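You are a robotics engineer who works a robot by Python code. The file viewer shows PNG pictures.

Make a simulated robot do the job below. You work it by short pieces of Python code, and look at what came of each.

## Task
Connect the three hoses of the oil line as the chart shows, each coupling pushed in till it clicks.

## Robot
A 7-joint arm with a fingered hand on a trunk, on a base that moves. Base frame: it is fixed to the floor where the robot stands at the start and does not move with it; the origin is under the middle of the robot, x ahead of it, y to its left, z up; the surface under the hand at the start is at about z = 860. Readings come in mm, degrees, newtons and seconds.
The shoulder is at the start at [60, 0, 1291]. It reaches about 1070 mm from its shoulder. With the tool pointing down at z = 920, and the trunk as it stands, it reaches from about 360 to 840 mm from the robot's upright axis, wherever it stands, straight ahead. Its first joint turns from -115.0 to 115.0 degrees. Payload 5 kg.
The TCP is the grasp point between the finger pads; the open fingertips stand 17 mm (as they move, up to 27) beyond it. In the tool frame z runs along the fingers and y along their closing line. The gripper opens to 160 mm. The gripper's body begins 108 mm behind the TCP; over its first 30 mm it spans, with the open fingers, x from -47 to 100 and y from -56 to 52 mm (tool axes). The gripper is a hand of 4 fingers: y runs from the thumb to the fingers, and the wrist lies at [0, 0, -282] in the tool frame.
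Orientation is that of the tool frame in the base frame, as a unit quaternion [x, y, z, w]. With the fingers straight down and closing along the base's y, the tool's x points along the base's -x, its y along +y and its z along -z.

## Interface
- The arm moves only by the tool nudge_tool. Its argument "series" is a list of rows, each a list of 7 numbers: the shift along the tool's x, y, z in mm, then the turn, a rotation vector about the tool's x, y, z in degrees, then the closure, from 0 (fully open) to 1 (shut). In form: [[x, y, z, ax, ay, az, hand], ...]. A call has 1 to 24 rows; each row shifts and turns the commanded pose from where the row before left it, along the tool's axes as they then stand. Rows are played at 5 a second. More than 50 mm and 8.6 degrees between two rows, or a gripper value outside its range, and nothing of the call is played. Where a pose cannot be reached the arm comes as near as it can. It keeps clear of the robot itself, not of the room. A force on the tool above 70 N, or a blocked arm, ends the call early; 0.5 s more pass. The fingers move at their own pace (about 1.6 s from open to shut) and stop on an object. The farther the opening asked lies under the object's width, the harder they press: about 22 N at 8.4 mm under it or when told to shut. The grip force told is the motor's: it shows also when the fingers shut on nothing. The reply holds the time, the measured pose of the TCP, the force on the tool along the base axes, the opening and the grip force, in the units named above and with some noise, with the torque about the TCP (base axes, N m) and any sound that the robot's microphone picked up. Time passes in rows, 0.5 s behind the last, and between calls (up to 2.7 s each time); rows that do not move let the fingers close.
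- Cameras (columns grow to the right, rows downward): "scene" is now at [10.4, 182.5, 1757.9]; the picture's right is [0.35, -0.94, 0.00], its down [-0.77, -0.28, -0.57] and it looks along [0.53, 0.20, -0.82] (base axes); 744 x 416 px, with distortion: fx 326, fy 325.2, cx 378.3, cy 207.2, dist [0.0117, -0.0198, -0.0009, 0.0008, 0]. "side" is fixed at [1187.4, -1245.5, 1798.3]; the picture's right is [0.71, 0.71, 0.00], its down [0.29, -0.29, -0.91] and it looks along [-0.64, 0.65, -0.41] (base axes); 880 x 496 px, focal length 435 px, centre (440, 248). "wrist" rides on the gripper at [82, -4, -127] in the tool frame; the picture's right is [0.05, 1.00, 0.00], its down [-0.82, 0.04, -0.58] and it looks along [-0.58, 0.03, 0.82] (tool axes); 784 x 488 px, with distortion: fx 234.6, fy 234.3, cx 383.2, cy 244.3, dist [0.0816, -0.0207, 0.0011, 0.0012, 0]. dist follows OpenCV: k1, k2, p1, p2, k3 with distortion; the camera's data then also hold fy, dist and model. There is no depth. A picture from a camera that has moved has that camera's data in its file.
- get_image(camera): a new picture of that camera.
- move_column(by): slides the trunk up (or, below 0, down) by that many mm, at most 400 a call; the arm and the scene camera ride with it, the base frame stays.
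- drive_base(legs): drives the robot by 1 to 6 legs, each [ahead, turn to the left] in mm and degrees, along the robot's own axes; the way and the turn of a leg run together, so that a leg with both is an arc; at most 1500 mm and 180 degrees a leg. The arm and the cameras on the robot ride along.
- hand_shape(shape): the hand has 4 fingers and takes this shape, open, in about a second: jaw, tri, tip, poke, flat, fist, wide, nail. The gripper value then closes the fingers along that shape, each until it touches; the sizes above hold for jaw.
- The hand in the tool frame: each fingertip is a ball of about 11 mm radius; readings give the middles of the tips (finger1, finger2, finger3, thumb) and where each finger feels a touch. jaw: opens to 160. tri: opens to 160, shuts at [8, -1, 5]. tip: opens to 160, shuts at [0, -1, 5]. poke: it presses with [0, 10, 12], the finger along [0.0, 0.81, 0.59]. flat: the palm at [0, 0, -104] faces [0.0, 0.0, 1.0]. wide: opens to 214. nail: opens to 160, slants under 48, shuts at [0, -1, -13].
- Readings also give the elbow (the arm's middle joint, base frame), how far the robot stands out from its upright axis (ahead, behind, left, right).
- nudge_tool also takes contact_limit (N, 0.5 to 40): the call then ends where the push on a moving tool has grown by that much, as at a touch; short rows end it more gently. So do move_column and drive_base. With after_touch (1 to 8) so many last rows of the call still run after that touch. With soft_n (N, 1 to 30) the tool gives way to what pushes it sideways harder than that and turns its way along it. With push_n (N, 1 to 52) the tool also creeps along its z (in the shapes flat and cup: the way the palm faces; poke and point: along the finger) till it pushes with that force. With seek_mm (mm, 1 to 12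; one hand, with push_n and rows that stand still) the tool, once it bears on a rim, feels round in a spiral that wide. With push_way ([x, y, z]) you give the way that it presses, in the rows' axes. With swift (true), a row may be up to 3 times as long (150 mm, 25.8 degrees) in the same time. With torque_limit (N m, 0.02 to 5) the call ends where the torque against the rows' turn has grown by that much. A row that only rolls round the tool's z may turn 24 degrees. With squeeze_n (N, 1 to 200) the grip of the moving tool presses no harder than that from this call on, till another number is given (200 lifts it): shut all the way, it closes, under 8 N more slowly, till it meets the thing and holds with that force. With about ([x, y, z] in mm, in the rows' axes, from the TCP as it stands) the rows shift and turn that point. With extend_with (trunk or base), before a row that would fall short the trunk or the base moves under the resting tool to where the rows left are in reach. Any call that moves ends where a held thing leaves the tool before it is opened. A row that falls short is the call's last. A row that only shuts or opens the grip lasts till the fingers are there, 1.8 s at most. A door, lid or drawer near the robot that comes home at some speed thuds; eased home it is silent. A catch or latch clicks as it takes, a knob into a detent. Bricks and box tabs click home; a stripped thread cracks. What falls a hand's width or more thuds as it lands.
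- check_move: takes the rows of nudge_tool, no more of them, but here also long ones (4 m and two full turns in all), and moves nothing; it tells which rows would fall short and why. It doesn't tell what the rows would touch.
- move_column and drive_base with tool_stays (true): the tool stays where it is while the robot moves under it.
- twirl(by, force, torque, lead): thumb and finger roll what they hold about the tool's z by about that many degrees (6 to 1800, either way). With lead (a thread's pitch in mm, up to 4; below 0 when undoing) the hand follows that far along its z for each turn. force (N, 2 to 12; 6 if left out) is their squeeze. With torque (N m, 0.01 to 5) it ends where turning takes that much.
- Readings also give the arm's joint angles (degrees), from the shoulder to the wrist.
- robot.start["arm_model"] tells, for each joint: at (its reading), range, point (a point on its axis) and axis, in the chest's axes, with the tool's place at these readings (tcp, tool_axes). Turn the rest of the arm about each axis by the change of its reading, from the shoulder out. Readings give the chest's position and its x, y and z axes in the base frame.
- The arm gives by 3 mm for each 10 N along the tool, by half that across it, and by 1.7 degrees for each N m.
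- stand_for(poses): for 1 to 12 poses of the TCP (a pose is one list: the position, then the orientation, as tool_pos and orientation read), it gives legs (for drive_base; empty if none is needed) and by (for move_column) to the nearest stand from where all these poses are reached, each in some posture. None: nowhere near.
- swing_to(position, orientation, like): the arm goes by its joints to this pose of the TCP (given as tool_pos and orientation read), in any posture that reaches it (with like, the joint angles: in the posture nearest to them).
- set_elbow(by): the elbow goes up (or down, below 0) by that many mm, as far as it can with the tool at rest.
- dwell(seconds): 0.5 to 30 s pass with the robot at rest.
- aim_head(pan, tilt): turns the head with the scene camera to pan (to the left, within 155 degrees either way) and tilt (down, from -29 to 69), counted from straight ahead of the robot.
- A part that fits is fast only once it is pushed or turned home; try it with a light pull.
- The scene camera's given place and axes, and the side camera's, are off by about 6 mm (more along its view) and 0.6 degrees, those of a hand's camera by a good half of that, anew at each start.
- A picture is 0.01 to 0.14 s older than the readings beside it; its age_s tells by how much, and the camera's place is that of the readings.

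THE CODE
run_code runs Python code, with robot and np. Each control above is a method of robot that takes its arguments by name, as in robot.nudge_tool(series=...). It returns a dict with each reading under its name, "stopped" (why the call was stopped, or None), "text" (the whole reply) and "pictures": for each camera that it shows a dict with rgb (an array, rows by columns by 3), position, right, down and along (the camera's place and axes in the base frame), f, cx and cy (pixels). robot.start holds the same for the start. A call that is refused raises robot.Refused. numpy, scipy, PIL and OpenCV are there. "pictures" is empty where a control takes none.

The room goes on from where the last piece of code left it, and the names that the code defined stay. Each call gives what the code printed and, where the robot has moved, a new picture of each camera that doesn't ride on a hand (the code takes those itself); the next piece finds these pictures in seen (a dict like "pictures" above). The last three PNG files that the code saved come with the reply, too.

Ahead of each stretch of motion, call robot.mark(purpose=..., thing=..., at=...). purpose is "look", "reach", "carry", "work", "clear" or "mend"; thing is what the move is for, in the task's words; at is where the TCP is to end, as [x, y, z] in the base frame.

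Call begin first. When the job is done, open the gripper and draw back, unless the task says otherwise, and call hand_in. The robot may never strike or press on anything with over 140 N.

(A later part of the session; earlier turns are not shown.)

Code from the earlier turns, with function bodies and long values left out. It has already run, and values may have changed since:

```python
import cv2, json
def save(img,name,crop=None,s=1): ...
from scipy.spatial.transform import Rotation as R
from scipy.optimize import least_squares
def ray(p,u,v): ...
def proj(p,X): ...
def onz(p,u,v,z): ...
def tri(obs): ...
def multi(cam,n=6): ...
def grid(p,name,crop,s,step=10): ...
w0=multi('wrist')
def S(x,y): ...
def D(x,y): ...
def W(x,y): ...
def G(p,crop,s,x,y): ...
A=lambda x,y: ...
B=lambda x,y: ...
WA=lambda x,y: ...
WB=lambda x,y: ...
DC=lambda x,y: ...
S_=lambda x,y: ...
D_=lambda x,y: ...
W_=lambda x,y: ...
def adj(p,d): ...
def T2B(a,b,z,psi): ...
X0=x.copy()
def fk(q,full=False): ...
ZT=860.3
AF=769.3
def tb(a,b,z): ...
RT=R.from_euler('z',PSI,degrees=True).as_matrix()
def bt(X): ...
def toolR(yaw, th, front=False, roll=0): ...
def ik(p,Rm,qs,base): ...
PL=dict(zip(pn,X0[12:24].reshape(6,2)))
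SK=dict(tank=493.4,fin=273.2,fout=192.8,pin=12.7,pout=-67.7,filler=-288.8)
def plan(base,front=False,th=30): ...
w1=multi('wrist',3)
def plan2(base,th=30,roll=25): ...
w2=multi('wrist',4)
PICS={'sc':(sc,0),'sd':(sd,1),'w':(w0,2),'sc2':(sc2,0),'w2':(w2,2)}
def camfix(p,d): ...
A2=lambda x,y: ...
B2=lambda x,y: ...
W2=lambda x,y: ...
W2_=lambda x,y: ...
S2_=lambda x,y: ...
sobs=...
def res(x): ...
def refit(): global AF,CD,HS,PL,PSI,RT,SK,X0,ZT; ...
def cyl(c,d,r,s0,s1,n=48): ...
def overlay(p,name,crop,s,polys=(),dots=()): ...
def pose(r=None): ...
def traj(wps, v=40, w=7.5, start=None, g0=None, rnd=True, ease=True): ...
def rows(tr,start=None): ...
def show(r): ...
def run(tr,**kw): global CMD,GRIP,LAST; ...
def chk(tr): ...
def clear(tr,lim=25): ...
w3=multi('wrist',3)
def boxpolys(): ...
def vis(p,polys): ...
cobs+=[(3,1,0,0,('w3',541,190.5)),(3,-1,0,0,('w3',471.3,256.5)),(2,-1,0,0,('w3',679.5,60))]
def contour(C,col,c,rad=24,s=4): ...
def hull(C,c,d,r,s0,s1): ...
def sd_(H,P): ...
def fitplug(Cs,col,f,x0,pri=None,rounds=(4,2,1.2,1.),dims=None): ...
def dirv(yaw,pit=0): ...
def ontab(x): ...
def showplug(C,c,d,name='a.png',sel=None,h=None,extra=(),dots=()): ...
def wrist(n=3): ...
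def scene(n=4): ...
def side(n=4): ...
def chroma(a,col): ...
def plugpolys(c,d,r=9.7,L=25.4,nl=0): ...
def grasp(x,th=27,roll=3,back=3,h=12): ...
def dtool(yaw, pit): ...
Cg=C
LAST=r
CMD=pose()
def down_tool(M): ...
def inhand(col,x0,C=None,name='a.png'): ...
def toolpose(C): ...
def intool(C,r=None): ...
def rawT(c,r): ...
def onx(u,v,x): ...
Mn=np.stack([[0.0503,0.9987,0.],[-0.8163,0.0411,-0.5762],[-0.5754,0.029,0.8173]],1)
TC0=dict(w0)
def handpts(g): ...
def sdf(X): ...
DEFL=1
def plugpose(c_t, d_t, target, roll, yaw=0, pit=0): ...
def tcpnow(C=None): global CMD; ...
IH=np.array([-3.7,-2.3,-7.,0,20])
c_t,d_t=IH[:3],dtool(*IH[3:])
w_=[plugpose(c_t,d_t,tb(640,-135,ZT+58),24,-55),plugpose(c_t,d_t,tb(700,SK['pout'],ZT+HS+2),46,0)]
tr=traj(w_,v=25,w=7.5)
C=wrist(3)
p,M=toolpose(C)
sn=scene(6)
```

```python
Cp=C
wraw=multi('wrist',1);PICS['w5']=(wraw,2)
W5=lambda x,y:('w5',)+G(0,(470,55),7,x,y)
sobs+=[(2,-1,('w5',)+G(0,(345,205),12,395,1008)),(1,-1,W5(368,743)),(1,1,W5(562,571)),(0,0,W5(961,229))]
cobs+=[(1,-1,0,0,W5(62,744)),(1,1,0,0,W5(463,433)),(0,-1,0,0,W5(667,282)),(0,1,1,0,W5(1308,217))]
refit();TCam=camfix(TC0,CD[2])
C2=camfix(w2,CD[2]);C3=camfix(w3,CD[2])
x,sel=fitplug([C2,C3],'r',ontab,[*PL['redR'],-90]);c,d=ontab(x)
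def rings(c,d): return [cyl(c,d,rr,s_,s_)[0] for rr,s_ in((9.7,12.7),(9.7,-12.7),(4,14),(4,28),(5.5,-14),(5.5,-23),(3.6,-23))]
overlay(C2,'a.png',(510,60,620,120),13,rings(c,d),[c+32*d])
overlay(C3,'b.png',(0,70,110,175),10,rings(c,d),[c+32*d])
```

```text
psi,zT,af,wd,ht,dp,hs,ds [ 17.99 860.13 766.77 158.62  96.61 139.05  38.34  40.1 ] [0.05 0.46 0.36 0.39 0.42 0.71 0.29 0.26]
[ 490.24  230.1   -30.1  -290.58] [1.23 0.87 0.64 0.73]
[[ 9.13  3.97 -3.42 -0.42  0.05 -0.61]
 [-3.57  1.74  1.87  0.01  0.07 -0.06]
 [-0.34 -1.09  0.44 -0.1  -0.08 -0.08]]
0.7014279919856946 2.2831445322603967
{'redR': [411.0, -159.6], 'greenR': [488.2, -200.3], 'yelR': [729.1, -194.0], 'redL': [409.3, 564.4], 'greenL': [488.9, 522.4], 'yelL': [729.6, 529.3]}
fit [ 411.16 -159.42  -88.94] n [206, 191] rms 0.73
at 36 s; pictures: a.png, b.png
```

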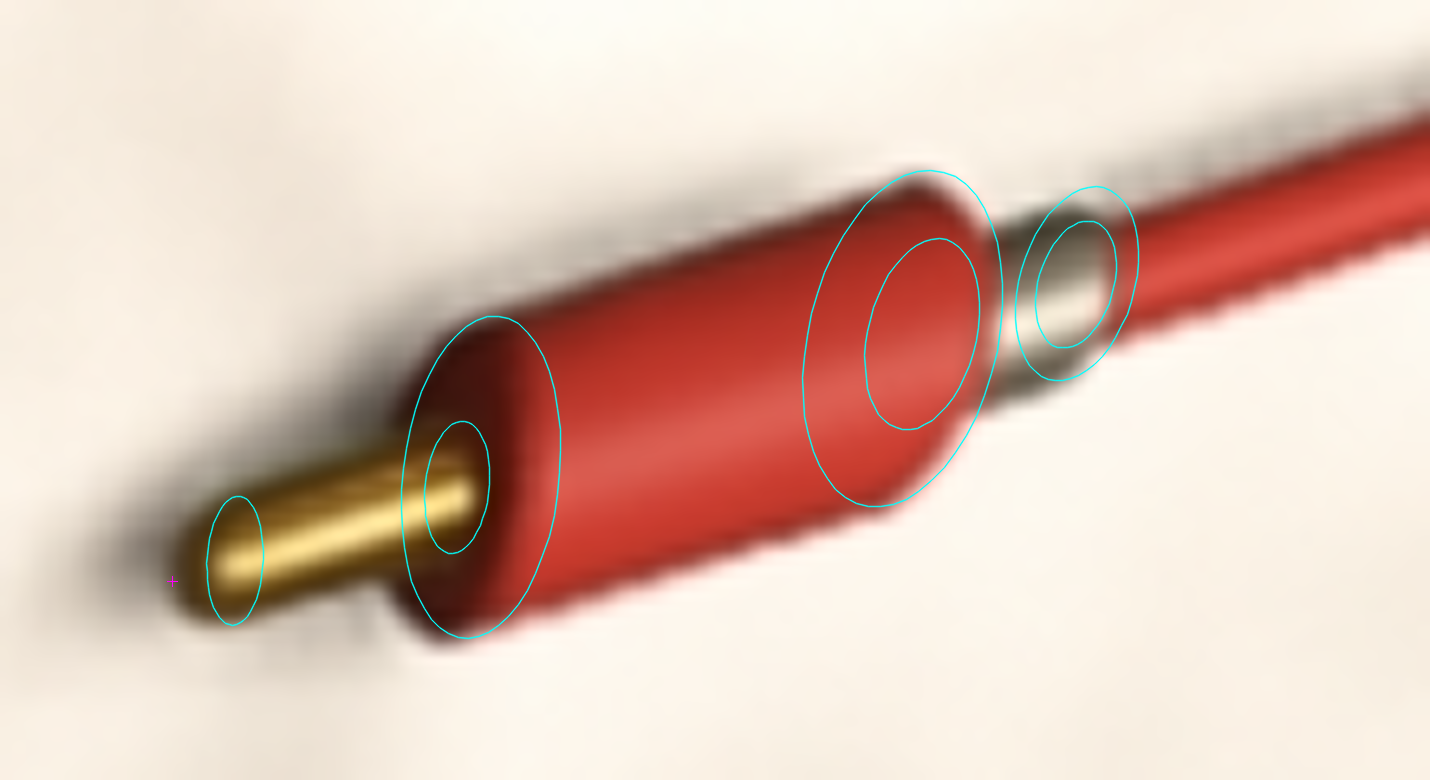

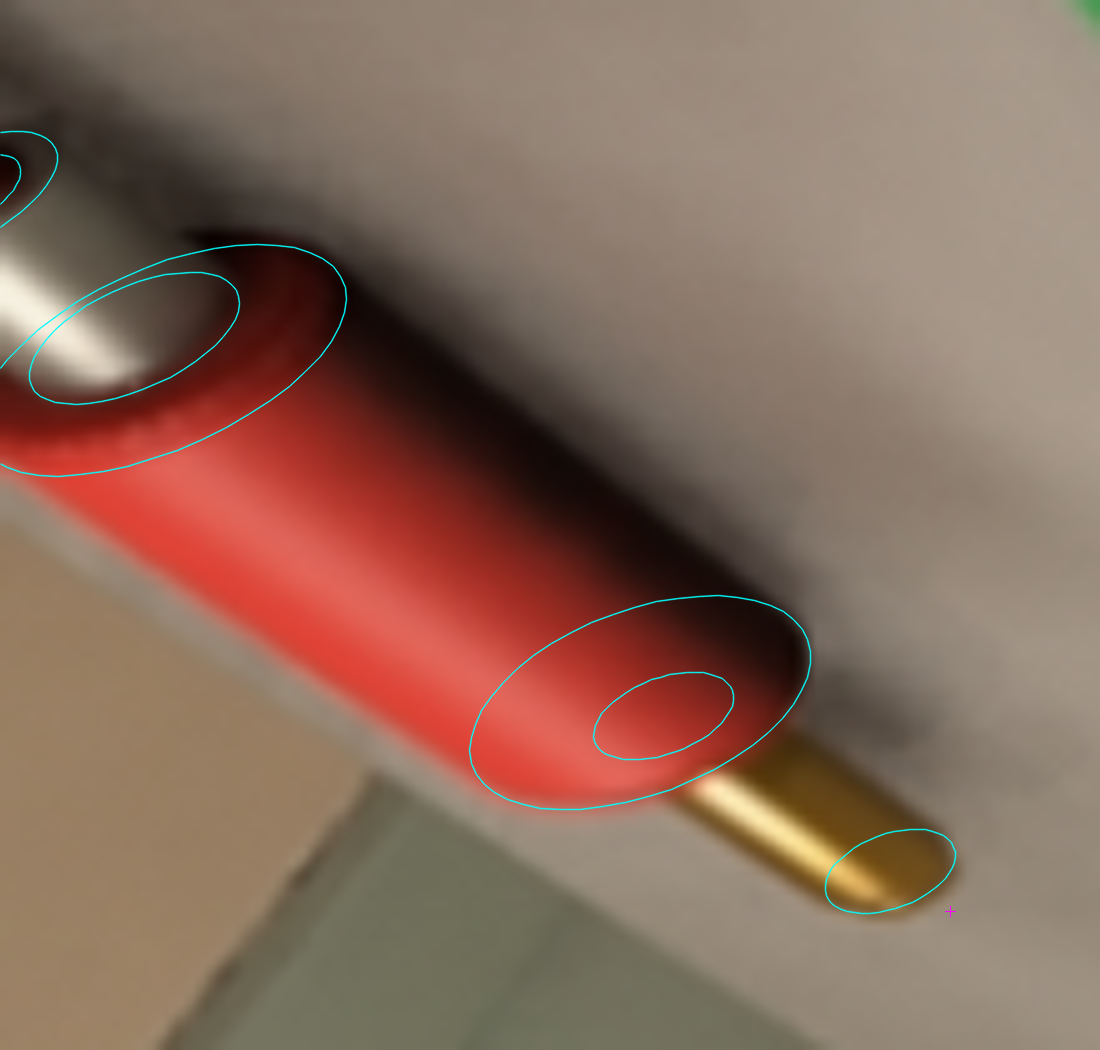

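```python
def feats(x):
    c,d=np.array(x[:3]),dtool(x[3],x[4]);P=lambda r_,s_:proj(TCam,cyl(c,d,r_,s_,s_,180)[0])
    n=c+27*d;vd=n-TCam['position'];N=proj(TCam,cyl(n,vd,4,0,0,180)[0])
    fe,re,fr=P(5.5,-23),P(9.7,-12.5),P(9.7,12.5)
    return dict(v1=P(3.8,-23)[:,1].max(),v2=P(5.5,-14)[:,1].max(),v3=P(8.9,-13.6)[:,1].max(),v4=P(9.5,13.2)[:,1].max(),v5=N[:,1].max(),
      fl=fe[:,0].min(),fr=fe[:,0].max(),rl=re[:,0].min(),rr=re[:,0].max(),bl=fr[:,0].min(),br=fr[:,0].max(),nu=N[:,0].mean())
def fitfeat(obs,crop,s,x0,hpri=None):
    o={k:(crop[1] if k[0]=='v' else crop[0])+v/s-.5 for k,v in obs.items()}
    def g(x):
        F=feats(x);e=[(F[k]-o[k])/.4 for k in o]
        if hpri:
            d=dtool(x[3],x[4]);mid=(np.array(LAST['fingertips'][1])+np.array(LAST['fingertips'][3]))/2;v=x[:3]-mid;v=v-d*(v@d)
            e.append((np.hypot(v[0],v[2])*np.sign(v[2])-hpri[0])/hpri[1])
        return np.array(e)
    sol=least_squares(lambda y:g(y-100),np.array(x0,float)+100,diff_step=1e-3);x=sol.x-100
    mid=(np.array(LAST['fingertips'][1])+np.array(LAST['fingertips'][3]))/2;d=dtool(x[3],x[4]);v=x[:3]-mid
    print('in hand',x,'ahead of pinch %.1f, below %.1f'%(v@d,np.linalg.norm((v-d*(v@d))[[0,2]])),'nipple',x[:3]+27*d,'res',sol.fun.round(1));return x
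o0=dict(v1=541,v2=617,v3=655,v4=827,v5=851,fl=560,fr=697,rl=503,rr=744,bl=512,br=713,nu=604)
fitfeat(o0,(290,150),7,IH);fitfeat(o0,(290,150),7,IH,(4.9,.5))
o1=dict(v1=232,v2=380,v3=437,v4=772,v5=835,fl=312,fr=542,rl=215,rr=612,bl=220,br=570,nu=372)
fitfeat(o1,(345,205),12,IH);IH=fitfeat(o1,(345,205),12,IH,(4.9,.5))
C=camfix(wraw,CD[2]);p,M=toolpose(C)
def onface(C,u,v):
    o,d=ray(C,u,v);o,d=bt(o),bt(d);return o+d*(AF-o[0])/d[0]
SP=onface(C,*G(0,(345,205),12,395,1008));print('socket',SP,SK['pout'],ZT+HS)
c_t,d_t=IH[:3],dtool(*IH[3:]);print('nipple now',bt(p+M@(c_t+27*d_t)),bt(M@d_t))
for ro in(45,46.5,48):
    print(ro,end=' ');clear([plugpose(c_t,d_t,tb(AF-14,*SP[1:]),ro)+(1,)],15)
```

```text
in hand [-2.44 -3.78 -5.81 -0.82 20.22] ahead of pinch 4.7, below 6.3 nipple [-27.77  -4.17   3.52] res [-2.3  1.5  1.2  0.1 -0.5 -0.4  0.9  1.3 -1.7 -0.7 -0.2  0.8]
in hand [-1.34 -3.8  -7.27 -0.81 20.65] ahead of pinch 3.2, below 5.3 nipple [-26.6   -4.18   2.25] res [-2.5  1.5  1.5  0.4 -0.6 -0.8  1.3  0.7 -1.1 -1.1  0.2  0.8  0.8]
in hand [-3.7  -3.54 -4.5  -1.15 14.76] ahead of pinch 5.6, below 7.7 nipple [-29.8   -4.08   2.38] res [-1.5  0.6  1.1 -0.2 -0.  -0.5  0.7  0.8 -0.4 -0.5 -1.6  1.5]
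in hand [-1.66 -3.56 -7.19 -1.13 15.7 ] ahead of pinch 3.1, below 5.5 nipple [-27.65  -4.09   0.12] res [-2.   0.7  1.7  0.4 -0.2 -1.2  1.4 -0.3  0.7 -1.2 -0.9  1.5  1.3]
socket [766.77 -70.22 898.72] -70.20210245586192 898.4719200046435
nipple now [724.21 -74.   899.83] [ 1.   -0.07  0.04]
45 {'table': (8.2, 0, [0.0, -44.0, -25.0]), 'pumpbox': (4.5, 0, [-30.0, 100.0, 2.0]), 'pump': (11.2, 0, [-30.0, 100.0, 2.0])}
46.5 {'table': (7.1, 0, [0.0, -44.0, -25.0]), 'pumpbox': (4.8, 0, [0.0, -21.0, -15.0]), 'pump': (10.3, 0, [-30.0, 100.0, 2.0])}
48 {'table': (6.1, 0, [0.0, -44.0, -25.0]), 'pumpbox': (4.8, 0, [0.0, -21.0, -15.0]), 'pump': (9.5, 0, [-30.0, 100.0, 2.0])}
at 36 s; pictures: none, as the robot has not moved
```

```python
IH=np.array([-2.2,-3.55,-6.5,-1.1,15.5]);c_t,d_t=IH[:3],dtool(*IH[3:])
CMD=toolpose(C)
def at(gap,SP,ro): return plugpose(c_t,d_t,tb(AF-31-gap,*SP[1:]),ro)
RO=45
tr=traj([at(18,SP,RO),at(8,SP,RO)],v=8,w=2.5);clear(tr,10)
r=run(tr)
C=wrist(3);p,M=toolpose(C);print('nipple',bt(p+M@(c_t+27*d_t)),bt(M@d_t))
grid(C,'a.png',(345,205,415,312),12,10)
overlay(C,'b.png',(345,205,415,312),12,[cyl(tb(*SP),RT[:,0],rr,0,0)[0] for rr in(13,4.7)]+rings(p+M@c_t,M@d_t))
```

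```text
{'table': (7.6, 0, [0.0, -44.0, -25.0]), 'pumpbox': (8.9, 4, [-30.0, 100.0, 2.0])}
t 37.5 stop: None | tcp(tab) [729.7  -62.69 894.2 ] F(tab) [-0.76 -0.39 -0.5 ] w 13.9 grip 4.7 q [34.8, 53.0, 52.4, 80.1, -8.7, 66.0, -123.9] 
  tips [[30.0, 109.1, -2.4], [0.1, 15.4, -12.7], [-29.9, 100.1, 2.3], [-0.5, -22.4, -14.0]] err [ 2.38  0.18 -2.18] [ 0.06 -0.05 -0.11]
  > touch: [-, [1.2, 6.7, -10.4], -, [-0.3, -10.8, -11.7]]
  > joints allow a turn about the tool's z of: [360.0, -70.0]
nipple [757.59 -67.76 896.92] [ 1. -0.  0.]
at 37 s; pictures: scene, side, a.png, b.png
```

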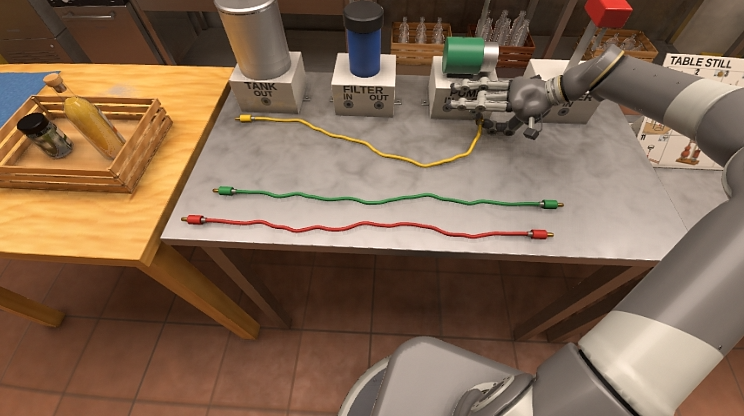

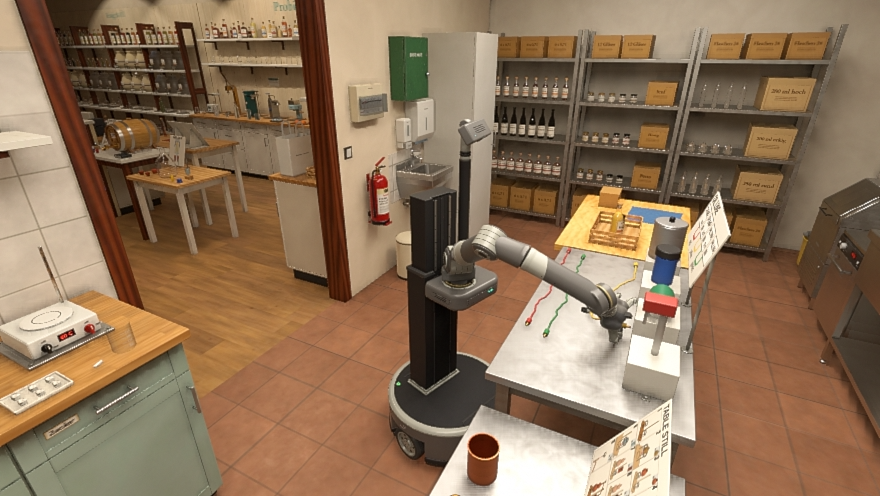

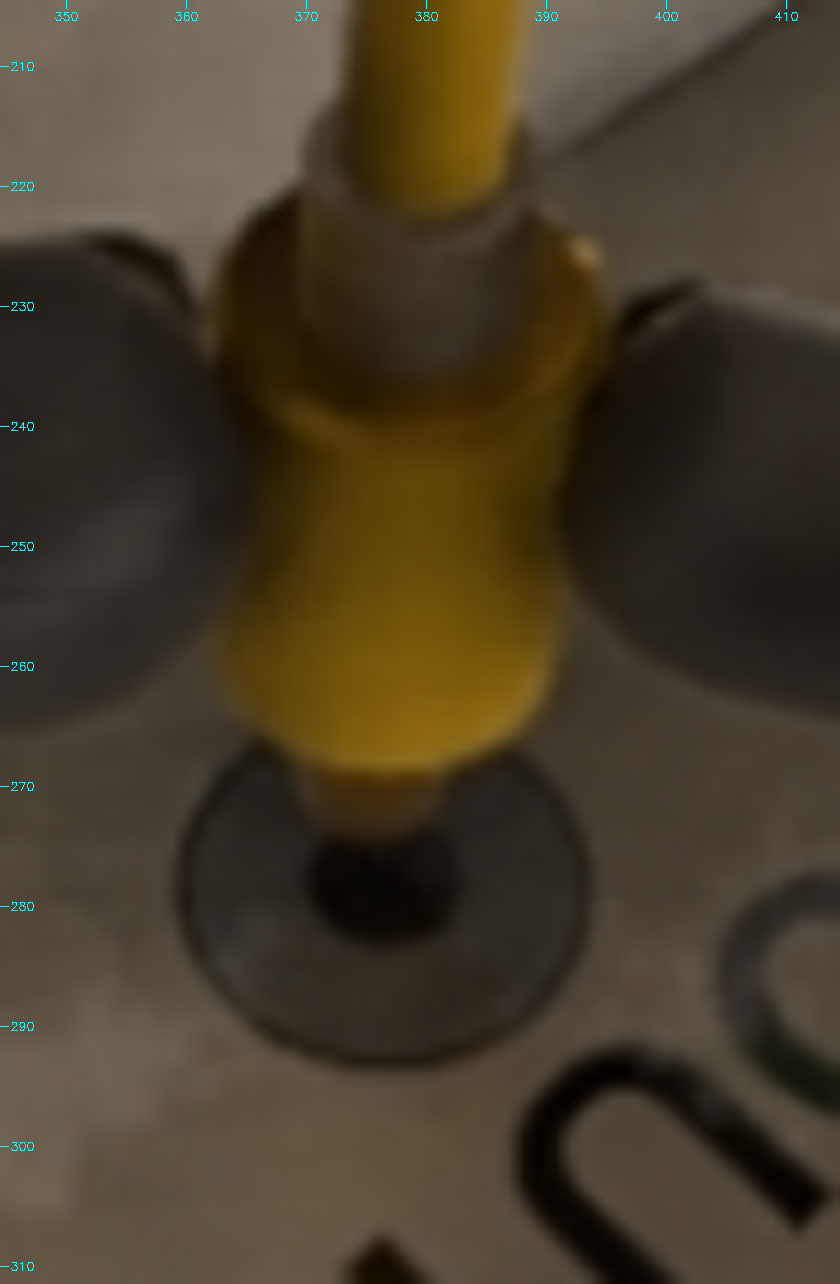

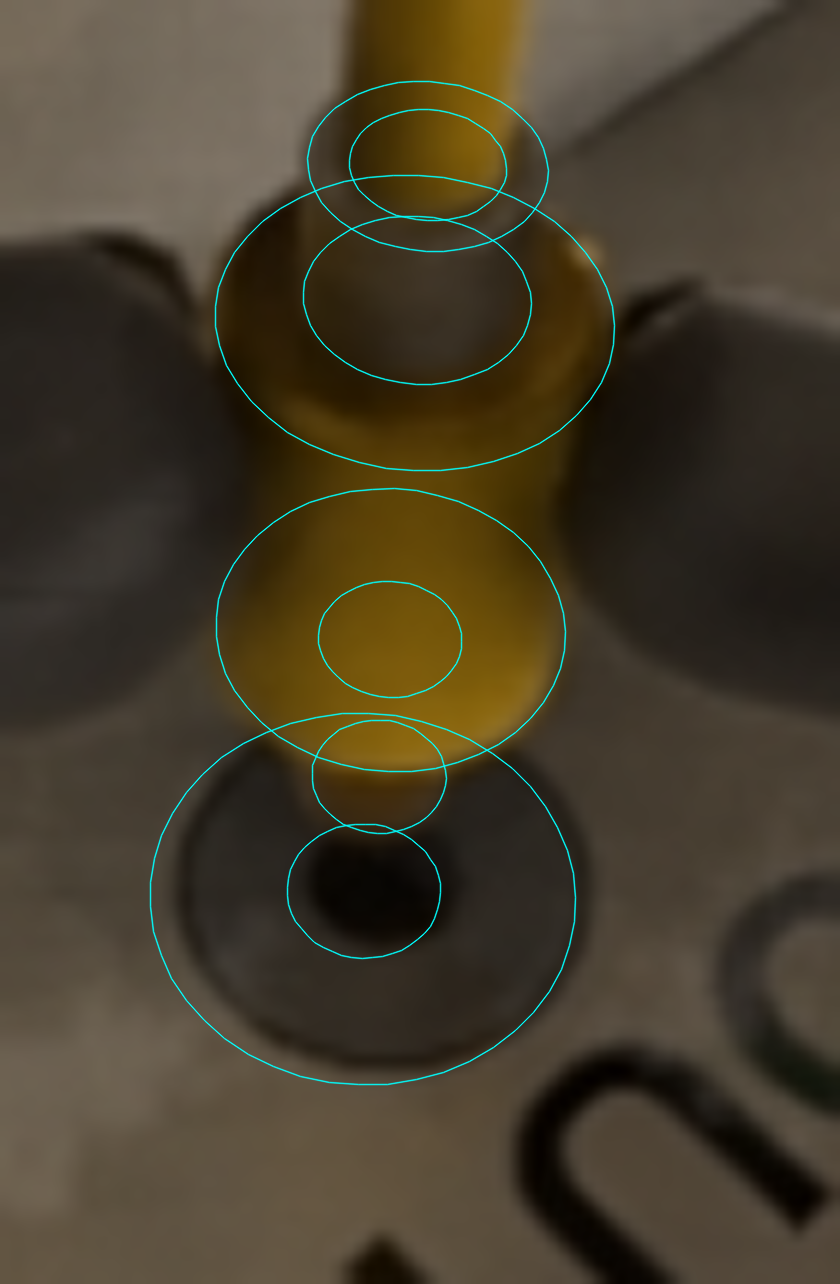

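```python
def ringfit(C,SP0,name=None):
    # dark outline of the socket's ring, found along rays; returns its middle on the face and its radius
    g=cv2.GaussianBlur(C['rgb'].astype(np.float32).mean(2),(0,0),.5);from scipy.ndimage import map_coordinates
    c=np.array(SP0[1:],float)
    for it in range(3):
        pts=[]
        for a in np.radians(np.arange(0,360,6)):
            rr=np.arange(9.5,16,.1);Q=np.array([tb(AF,c[0]+r_*np.cos(a),c[1]+r_*np.sin(a)) for r_ in rr]);uv=proj(C,Q)
            v=map_coordinates(g,[uv[:,1],uv[:,0]],order=3);dv=np.gradient(v);j=dv.argmax()
            if 3<j<len(rr)-4 and dv[j]>.12: pts.append([c[0]+rr[j]*np.cos(a),c[1]+rr[j]*np.sin(a)])
        pts=np.array(pts);s=least_squares(lambda x:np.hypot(*(pts-x[:2]).T)-x[2],[*c,13],loss='cauchy',f_scale=.15);c=s.x[:2]
    print('ring',s.x,'inliers',(abs(s.fun)<.3).sum());return np.r_[AF,c],s.x[2]
print(ringfit(camfix(wraw,CD[2]),SP))
S1,rad=ringfit(C,SP);print(onface(C,*G(0,(345,205),12,384,875)))
p,M=toolpose(C);print('nipple',bt(p+M@(c_t+27*d_t)))
```

```text
ring [-70.21 898.71  13.03] inliers 60
(array([766.77, -70.21, 898.71]), np.float64(13.034126561953396))
ring [-68.8  899.18  12.86] inliers 48
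[766.77 -68.59 898.82]
nipple [757.59 -67.76 896.92]
at 37 s; pictures: none, as the robot has not moved
```

```python
robot.mark(purpose='work',thing='push the yellow coupling into PUMP OUT',at=at(-17,SP,RO)[0].round(0).tolist())
p0,M0=CMD
tr=traj([(p0+tb(3,0,.9),M0),(p0+tb(27,0,.9),M0)],v=2.5,ease=False)
r=run(tr,contact_limit=6)
C=wrist(3);p,M=toolpose(C);print('nipple',bt(p+M@(c_t+27*d_t)),r['wrist_torque'])
grid(C,'a.png',(345,205,415,312),12,10);save(C['rgb'],'b.png',None,2)
```

```text
t 40.1 stop: stopped in row 11: the force on the tool changed by as much as was asked; the commanded pose now lies on the row's line, as far along as the tool got | tcp(tab) [750.4  -64.04 896.4 ] F(tab) [-0.27 -2.12  2.8 ] w 12.9 grip 5.1 q [31.9, 54.9, 51.3, 74.7, -10.3, 68.6, -123.7] 
  tips [[29.8, 105.0, 1.0], [-0.1, 13.2, -11.6], [-29.9, 100.1, 2.3], [0.2, -20.7, -14.1]] err [-3.93 -1.18 -0.88] [ 0.02  0.   -0.22]
  > touch: [-, [-1.8, 7.2, -4.3], -, [0.1, -11.1, -7.2]]
  > joints allow a turn about the tool's z of: [360.0, -70.0]
  > stopped in row 11: the force on the tool changed by as much as was asked; the commanded pose now lies on the row's line, as far along as the tool got
nipple [778.26 -70.95 899.37] [0.0, -0.01, -0.01]
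at 40 s; pictures: scene, side, a.png, b.png
```

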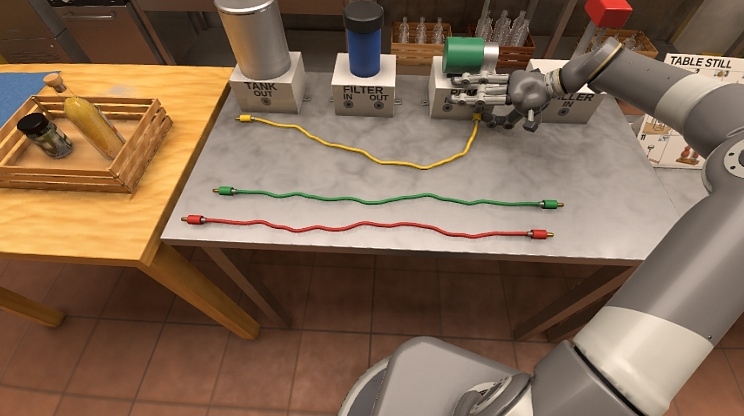

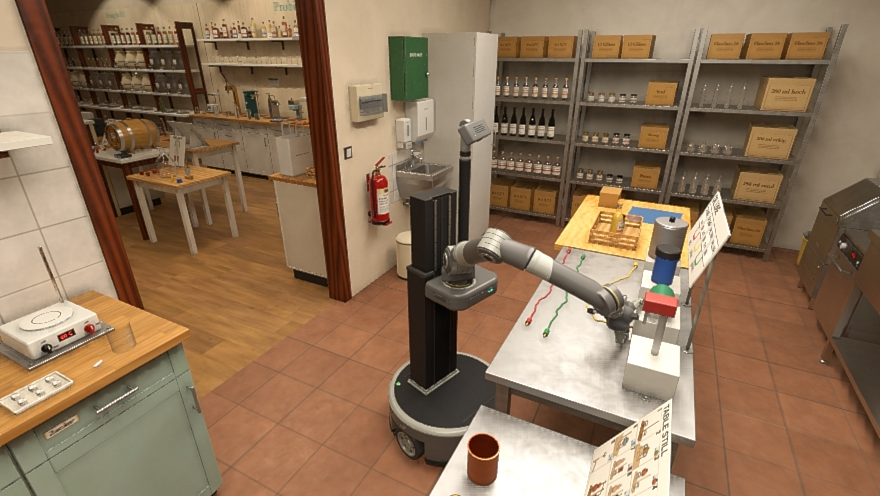

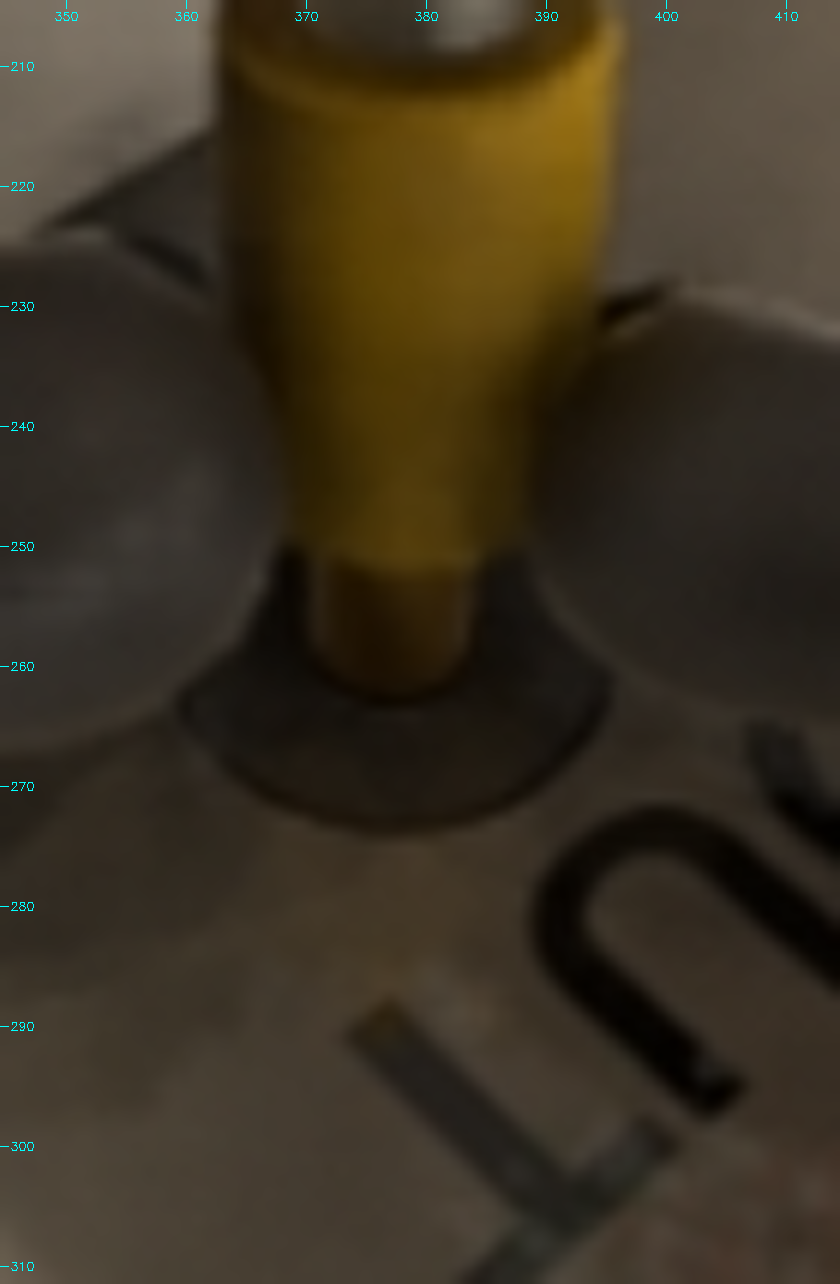

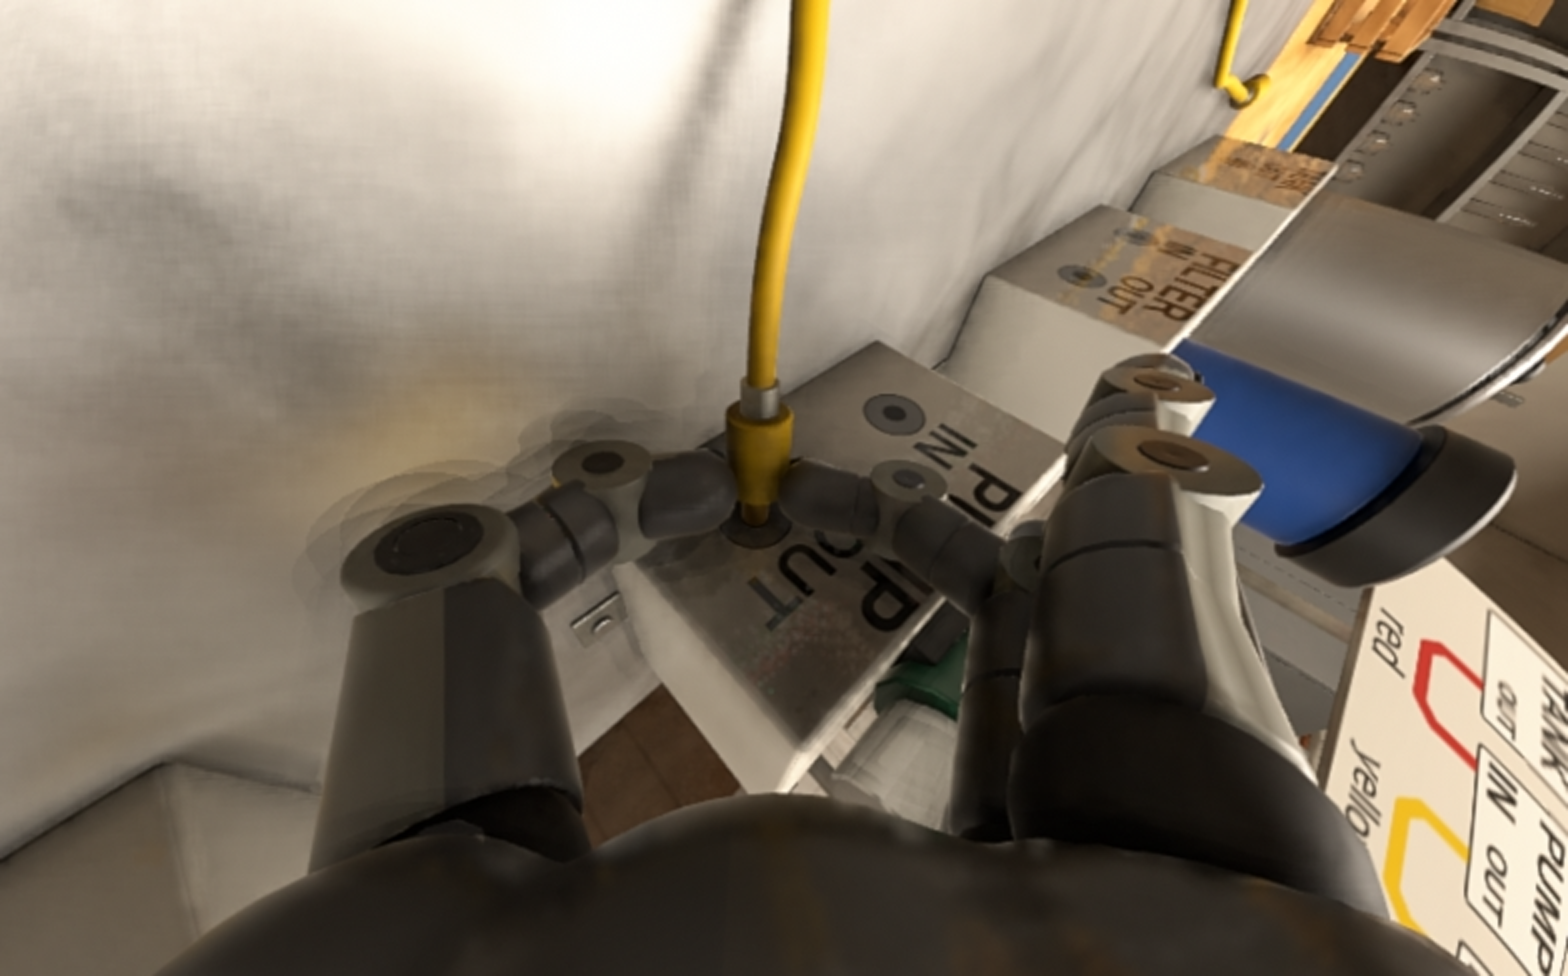

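```python
def bright(C,g=.6):
    q=dict(C);q['rgb']=(255*(C['rgb']/255.)**g).astype(np.uint8);return q
C=wrist(8);grid(bright(C),'a.png',(345,178,415,285),12,10)
sn=scene(8);grid(bright(sn,.8),'b.png',(450,95,520,160),16,10)
print(LAST['text'])
```

```text
t: 40.1
tool_pos: [733.5, 170.8, 896.4]
orientation: [-0.099, 0.911, 0.396, 0.068]
contact_force: [0.4, -2.1, 2.8]
wrist_torque: [0.0, -0.01, -0.01]
width: 12.9
grip_force: 5.1
shape: nail
fingertips: [[29.8, 105.0, 1.0], [-0.1, 13.2, -11.6], [-29.9, 100.1, 2.3], [0.2, -20.7, -14.1]]
touch: [-, [-1.8, 7.2, -4.3], -, [0.1, -11.1, -7.2]]
joint angles: [31.9, 54.9, 51.3, 74.7, -10.3, 68.6, -123.7]
elbow: [358.0, -147.3, 1195.8]
joints allow a turn about the tool's z of: [360.0, -70.0]
trunk travel left (down, up): [-601.0, 389.0]
robot x, y, heading: [-3.6, 0.7, -0.0]
stands out: [781.0, 302.0, 345.0, 345.0]
chest position: [-1.0, 0.5, 992.2]
chest axes: [[1.0, 0.0, 0.0], [0.0, 1.0, 0.0002], [0.0, -0.0002, 1.0]]
head pan, tilt: [20.2, 55.5]
stopped in row 11: the force on the tool changed by as much as was asked; the commanded pose now lies on the row's line, as far along as the tool got
at 40 s; pictures: a.png, b.png
```

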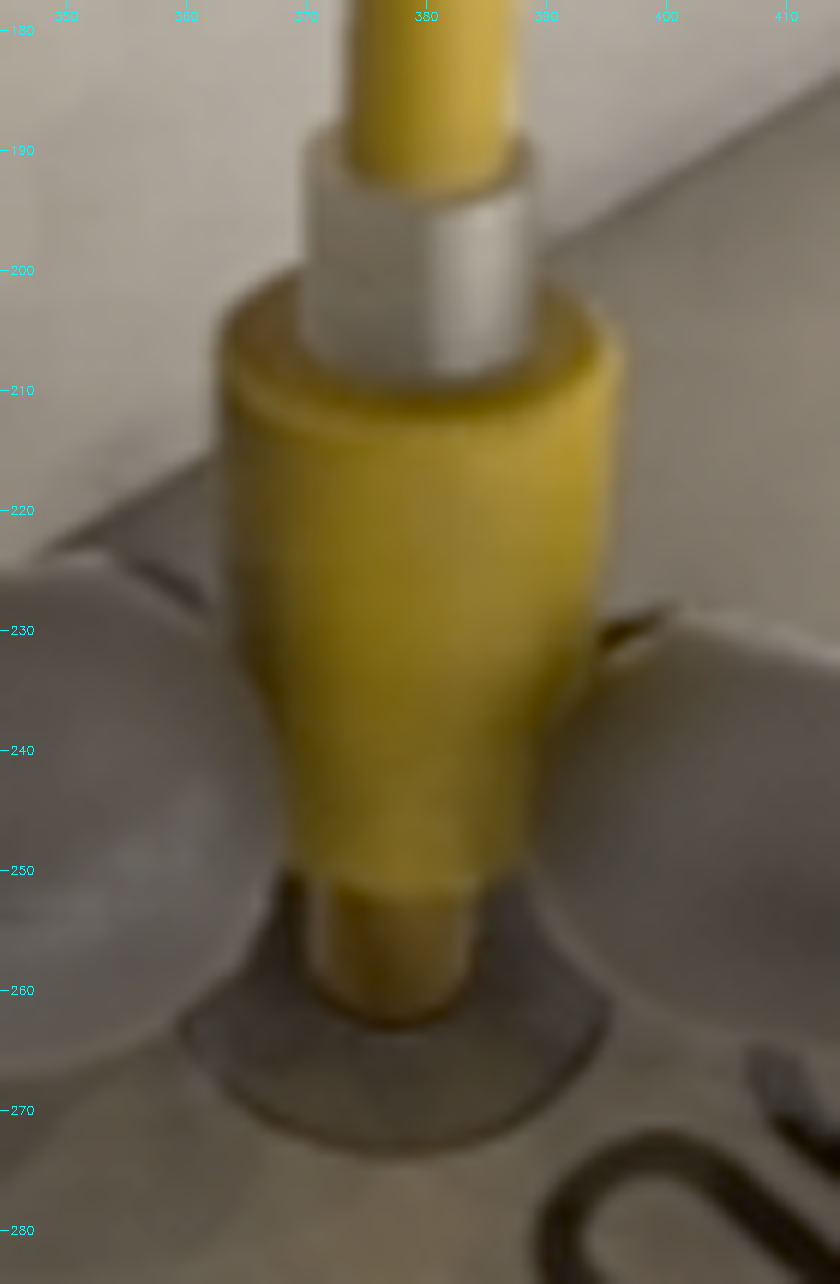

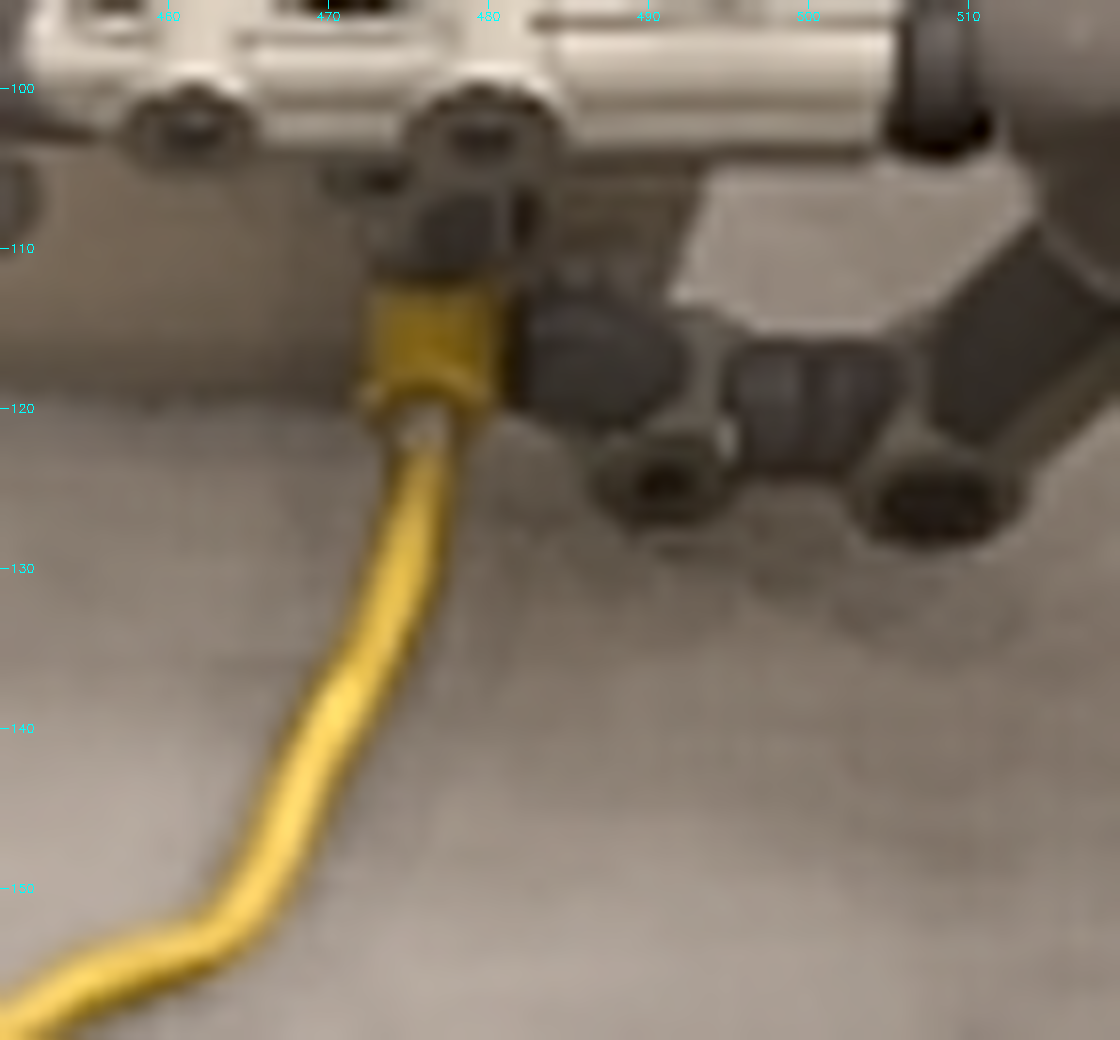

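```python
o2=dict(v1=198,v2=380,v3=418,v4=897,fl=305,fr=536,rl=216,rr=625)
x2=fitfeat(o2,(345,178),12,[8,-3.5,-3,0,0])
p,M=toolpose(C);c2,d2=x2[:3],dtool(*x2[3:])
print('plug',bt(p+M@c2),'dir',bt(M@d2),'sphere',bt(p+M@(c2+27*d2)))
S2=onface(C,*G(0,(345,178),12,393,952));print(S2);print(ringfit(C,S2))
overlay(bright(C),'a.png',(345,178,415,285),12,[cyl(tb(*S2),RT[:,0],rr,0,0)[0] for rr in(13,4.7)]+rings(p+M@c2,M@d2))
overlay(bright(sn,.8),'b.png',(450,95,520,160),16,rings(p+M@c2,M@d2))
```

```text
in hand [ 7.71 -3.09 -0.59  2.42 -0.86] ahead of pinch -7.8, below 12.1 nipple [-19.26  -1.95  -1.  ] res [-2.   0.8  1.3 -0.  -0.4  0.4  1.4 -1.4]
plug [743.33 -64.68 893.56] dir [ 0.96 -0.16  0.25] sphere [769.14 -69.01 900.19]
[766.77 -69.5  898.2 ]
ring [-70.22 898.82  12.73] inliers 27
(array([766.77, -70.22, 898.82]), np.float64(12.725434290939287))
at 40 s; pictures: a.png, b.png
```

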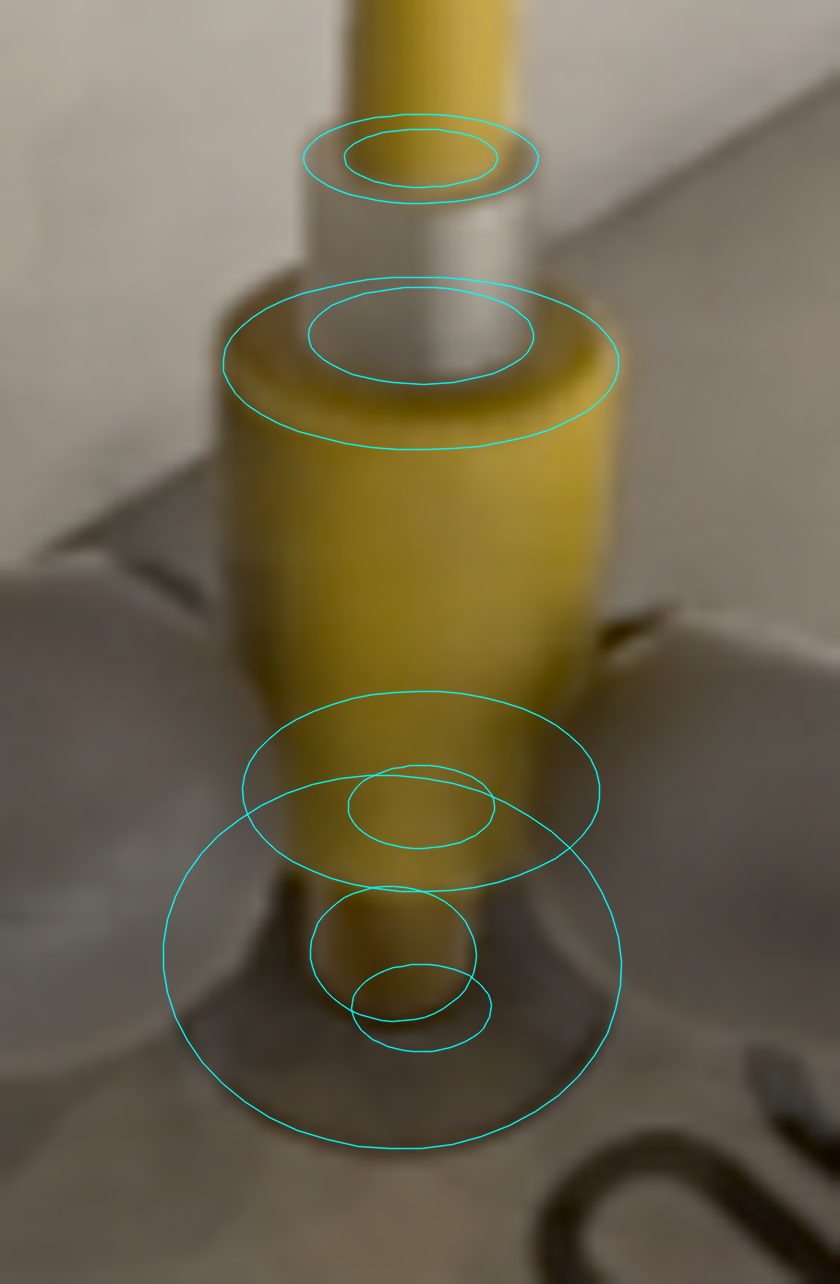

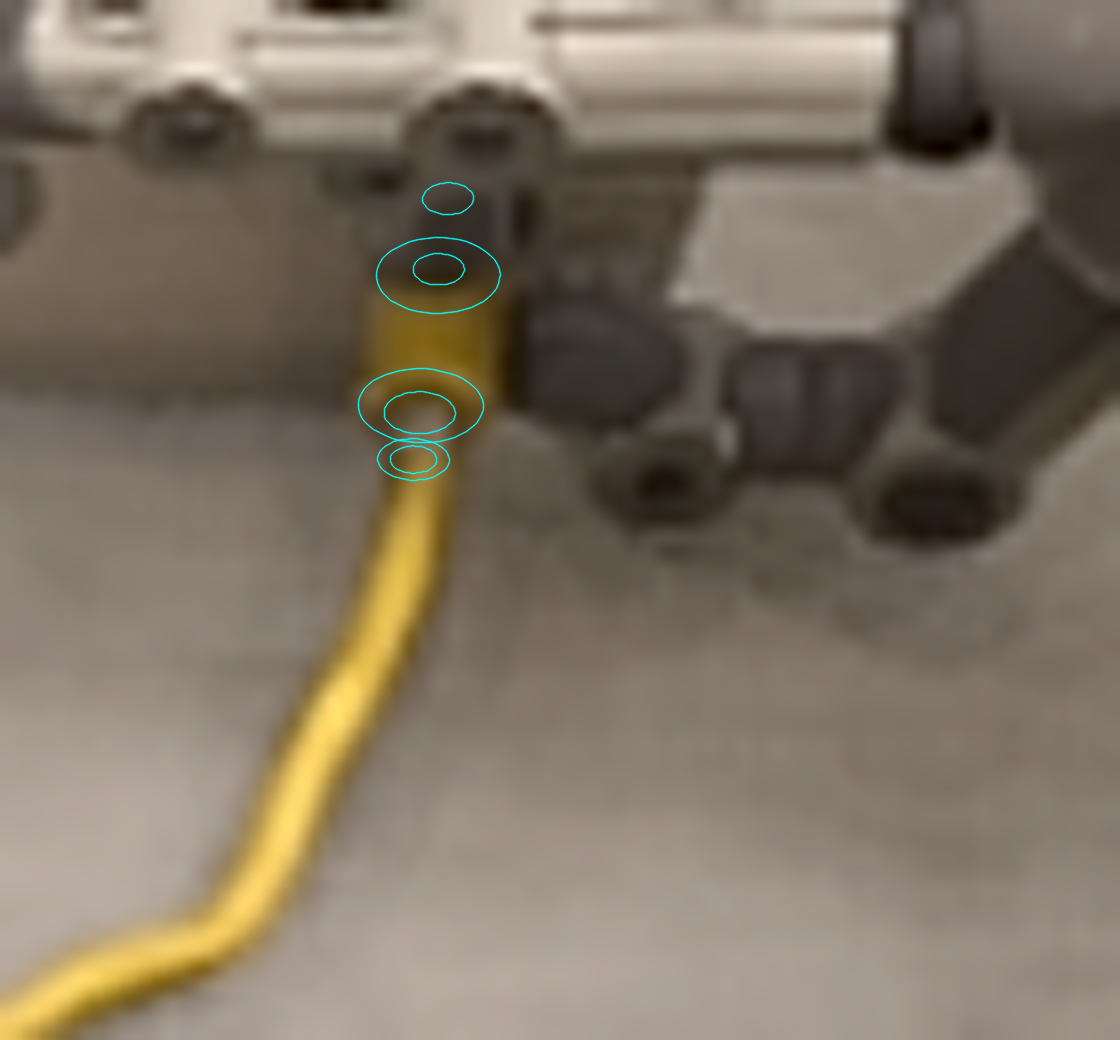

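```python
robot.mark(purpose='mend',thing='lay the slipped yellow coupling down to grip it behind its shoulder',at=tb(690,-68,872).round(0).tolist())
CMD=toolpose(C);p0,M0=CMD
c_t,d_t=x2[:3],dtool(0,x2[4])
w_=[(p0+tb(-12,1.2,-1.5),M0),(p0+tb(-30,1,0),M0),plugpose(c_t,d_t,tb(697,-67,ZT+22),14,0,9),plugpose(c_t,d_t,tb(690,-67,ZT+11.5),2,0,3)]
tr=traj(w_,v=9,w=7);clear(tr,15);print(len(tr))
r=run(tr)
C=wrist(2);grid(bright(C,.8),'a.png',(290,140,480,300),7,20)
```

```text
{'table': (0.9, 10, [30.0, 100.0, 2.0]), 'pumpbox': (4.4, 1, [-30.0, 100.0, 2.0])}
11
t 42.8 stop: None | tcp(tab) [697.75 -65.25 869.7 ] F(tab) [ 0.41 -0.03 -0.9 ] w 10.9 grip 4.5 q [7.2, 39.5, 31.4, 79.0, -40.8, 76.9, -104.2] 
  tips [[29.8, 105.0, 1.0], [-0.1, 13.2, -11.6], [-29.9, 100.1, 2.3], [0.2, -20.7, -14.1]] err [ 0.03 -1.36 -1.74] [-0.05  0.18  0.14]
  > touch: [-, [1.4, 7.2, -3.2], -, [-2.1, -12.1, -1.4]]
  > joints allow a turn about the tool's z of: [360.0, -70.0]
at 43 s; pictures: scene, side, a.png
```

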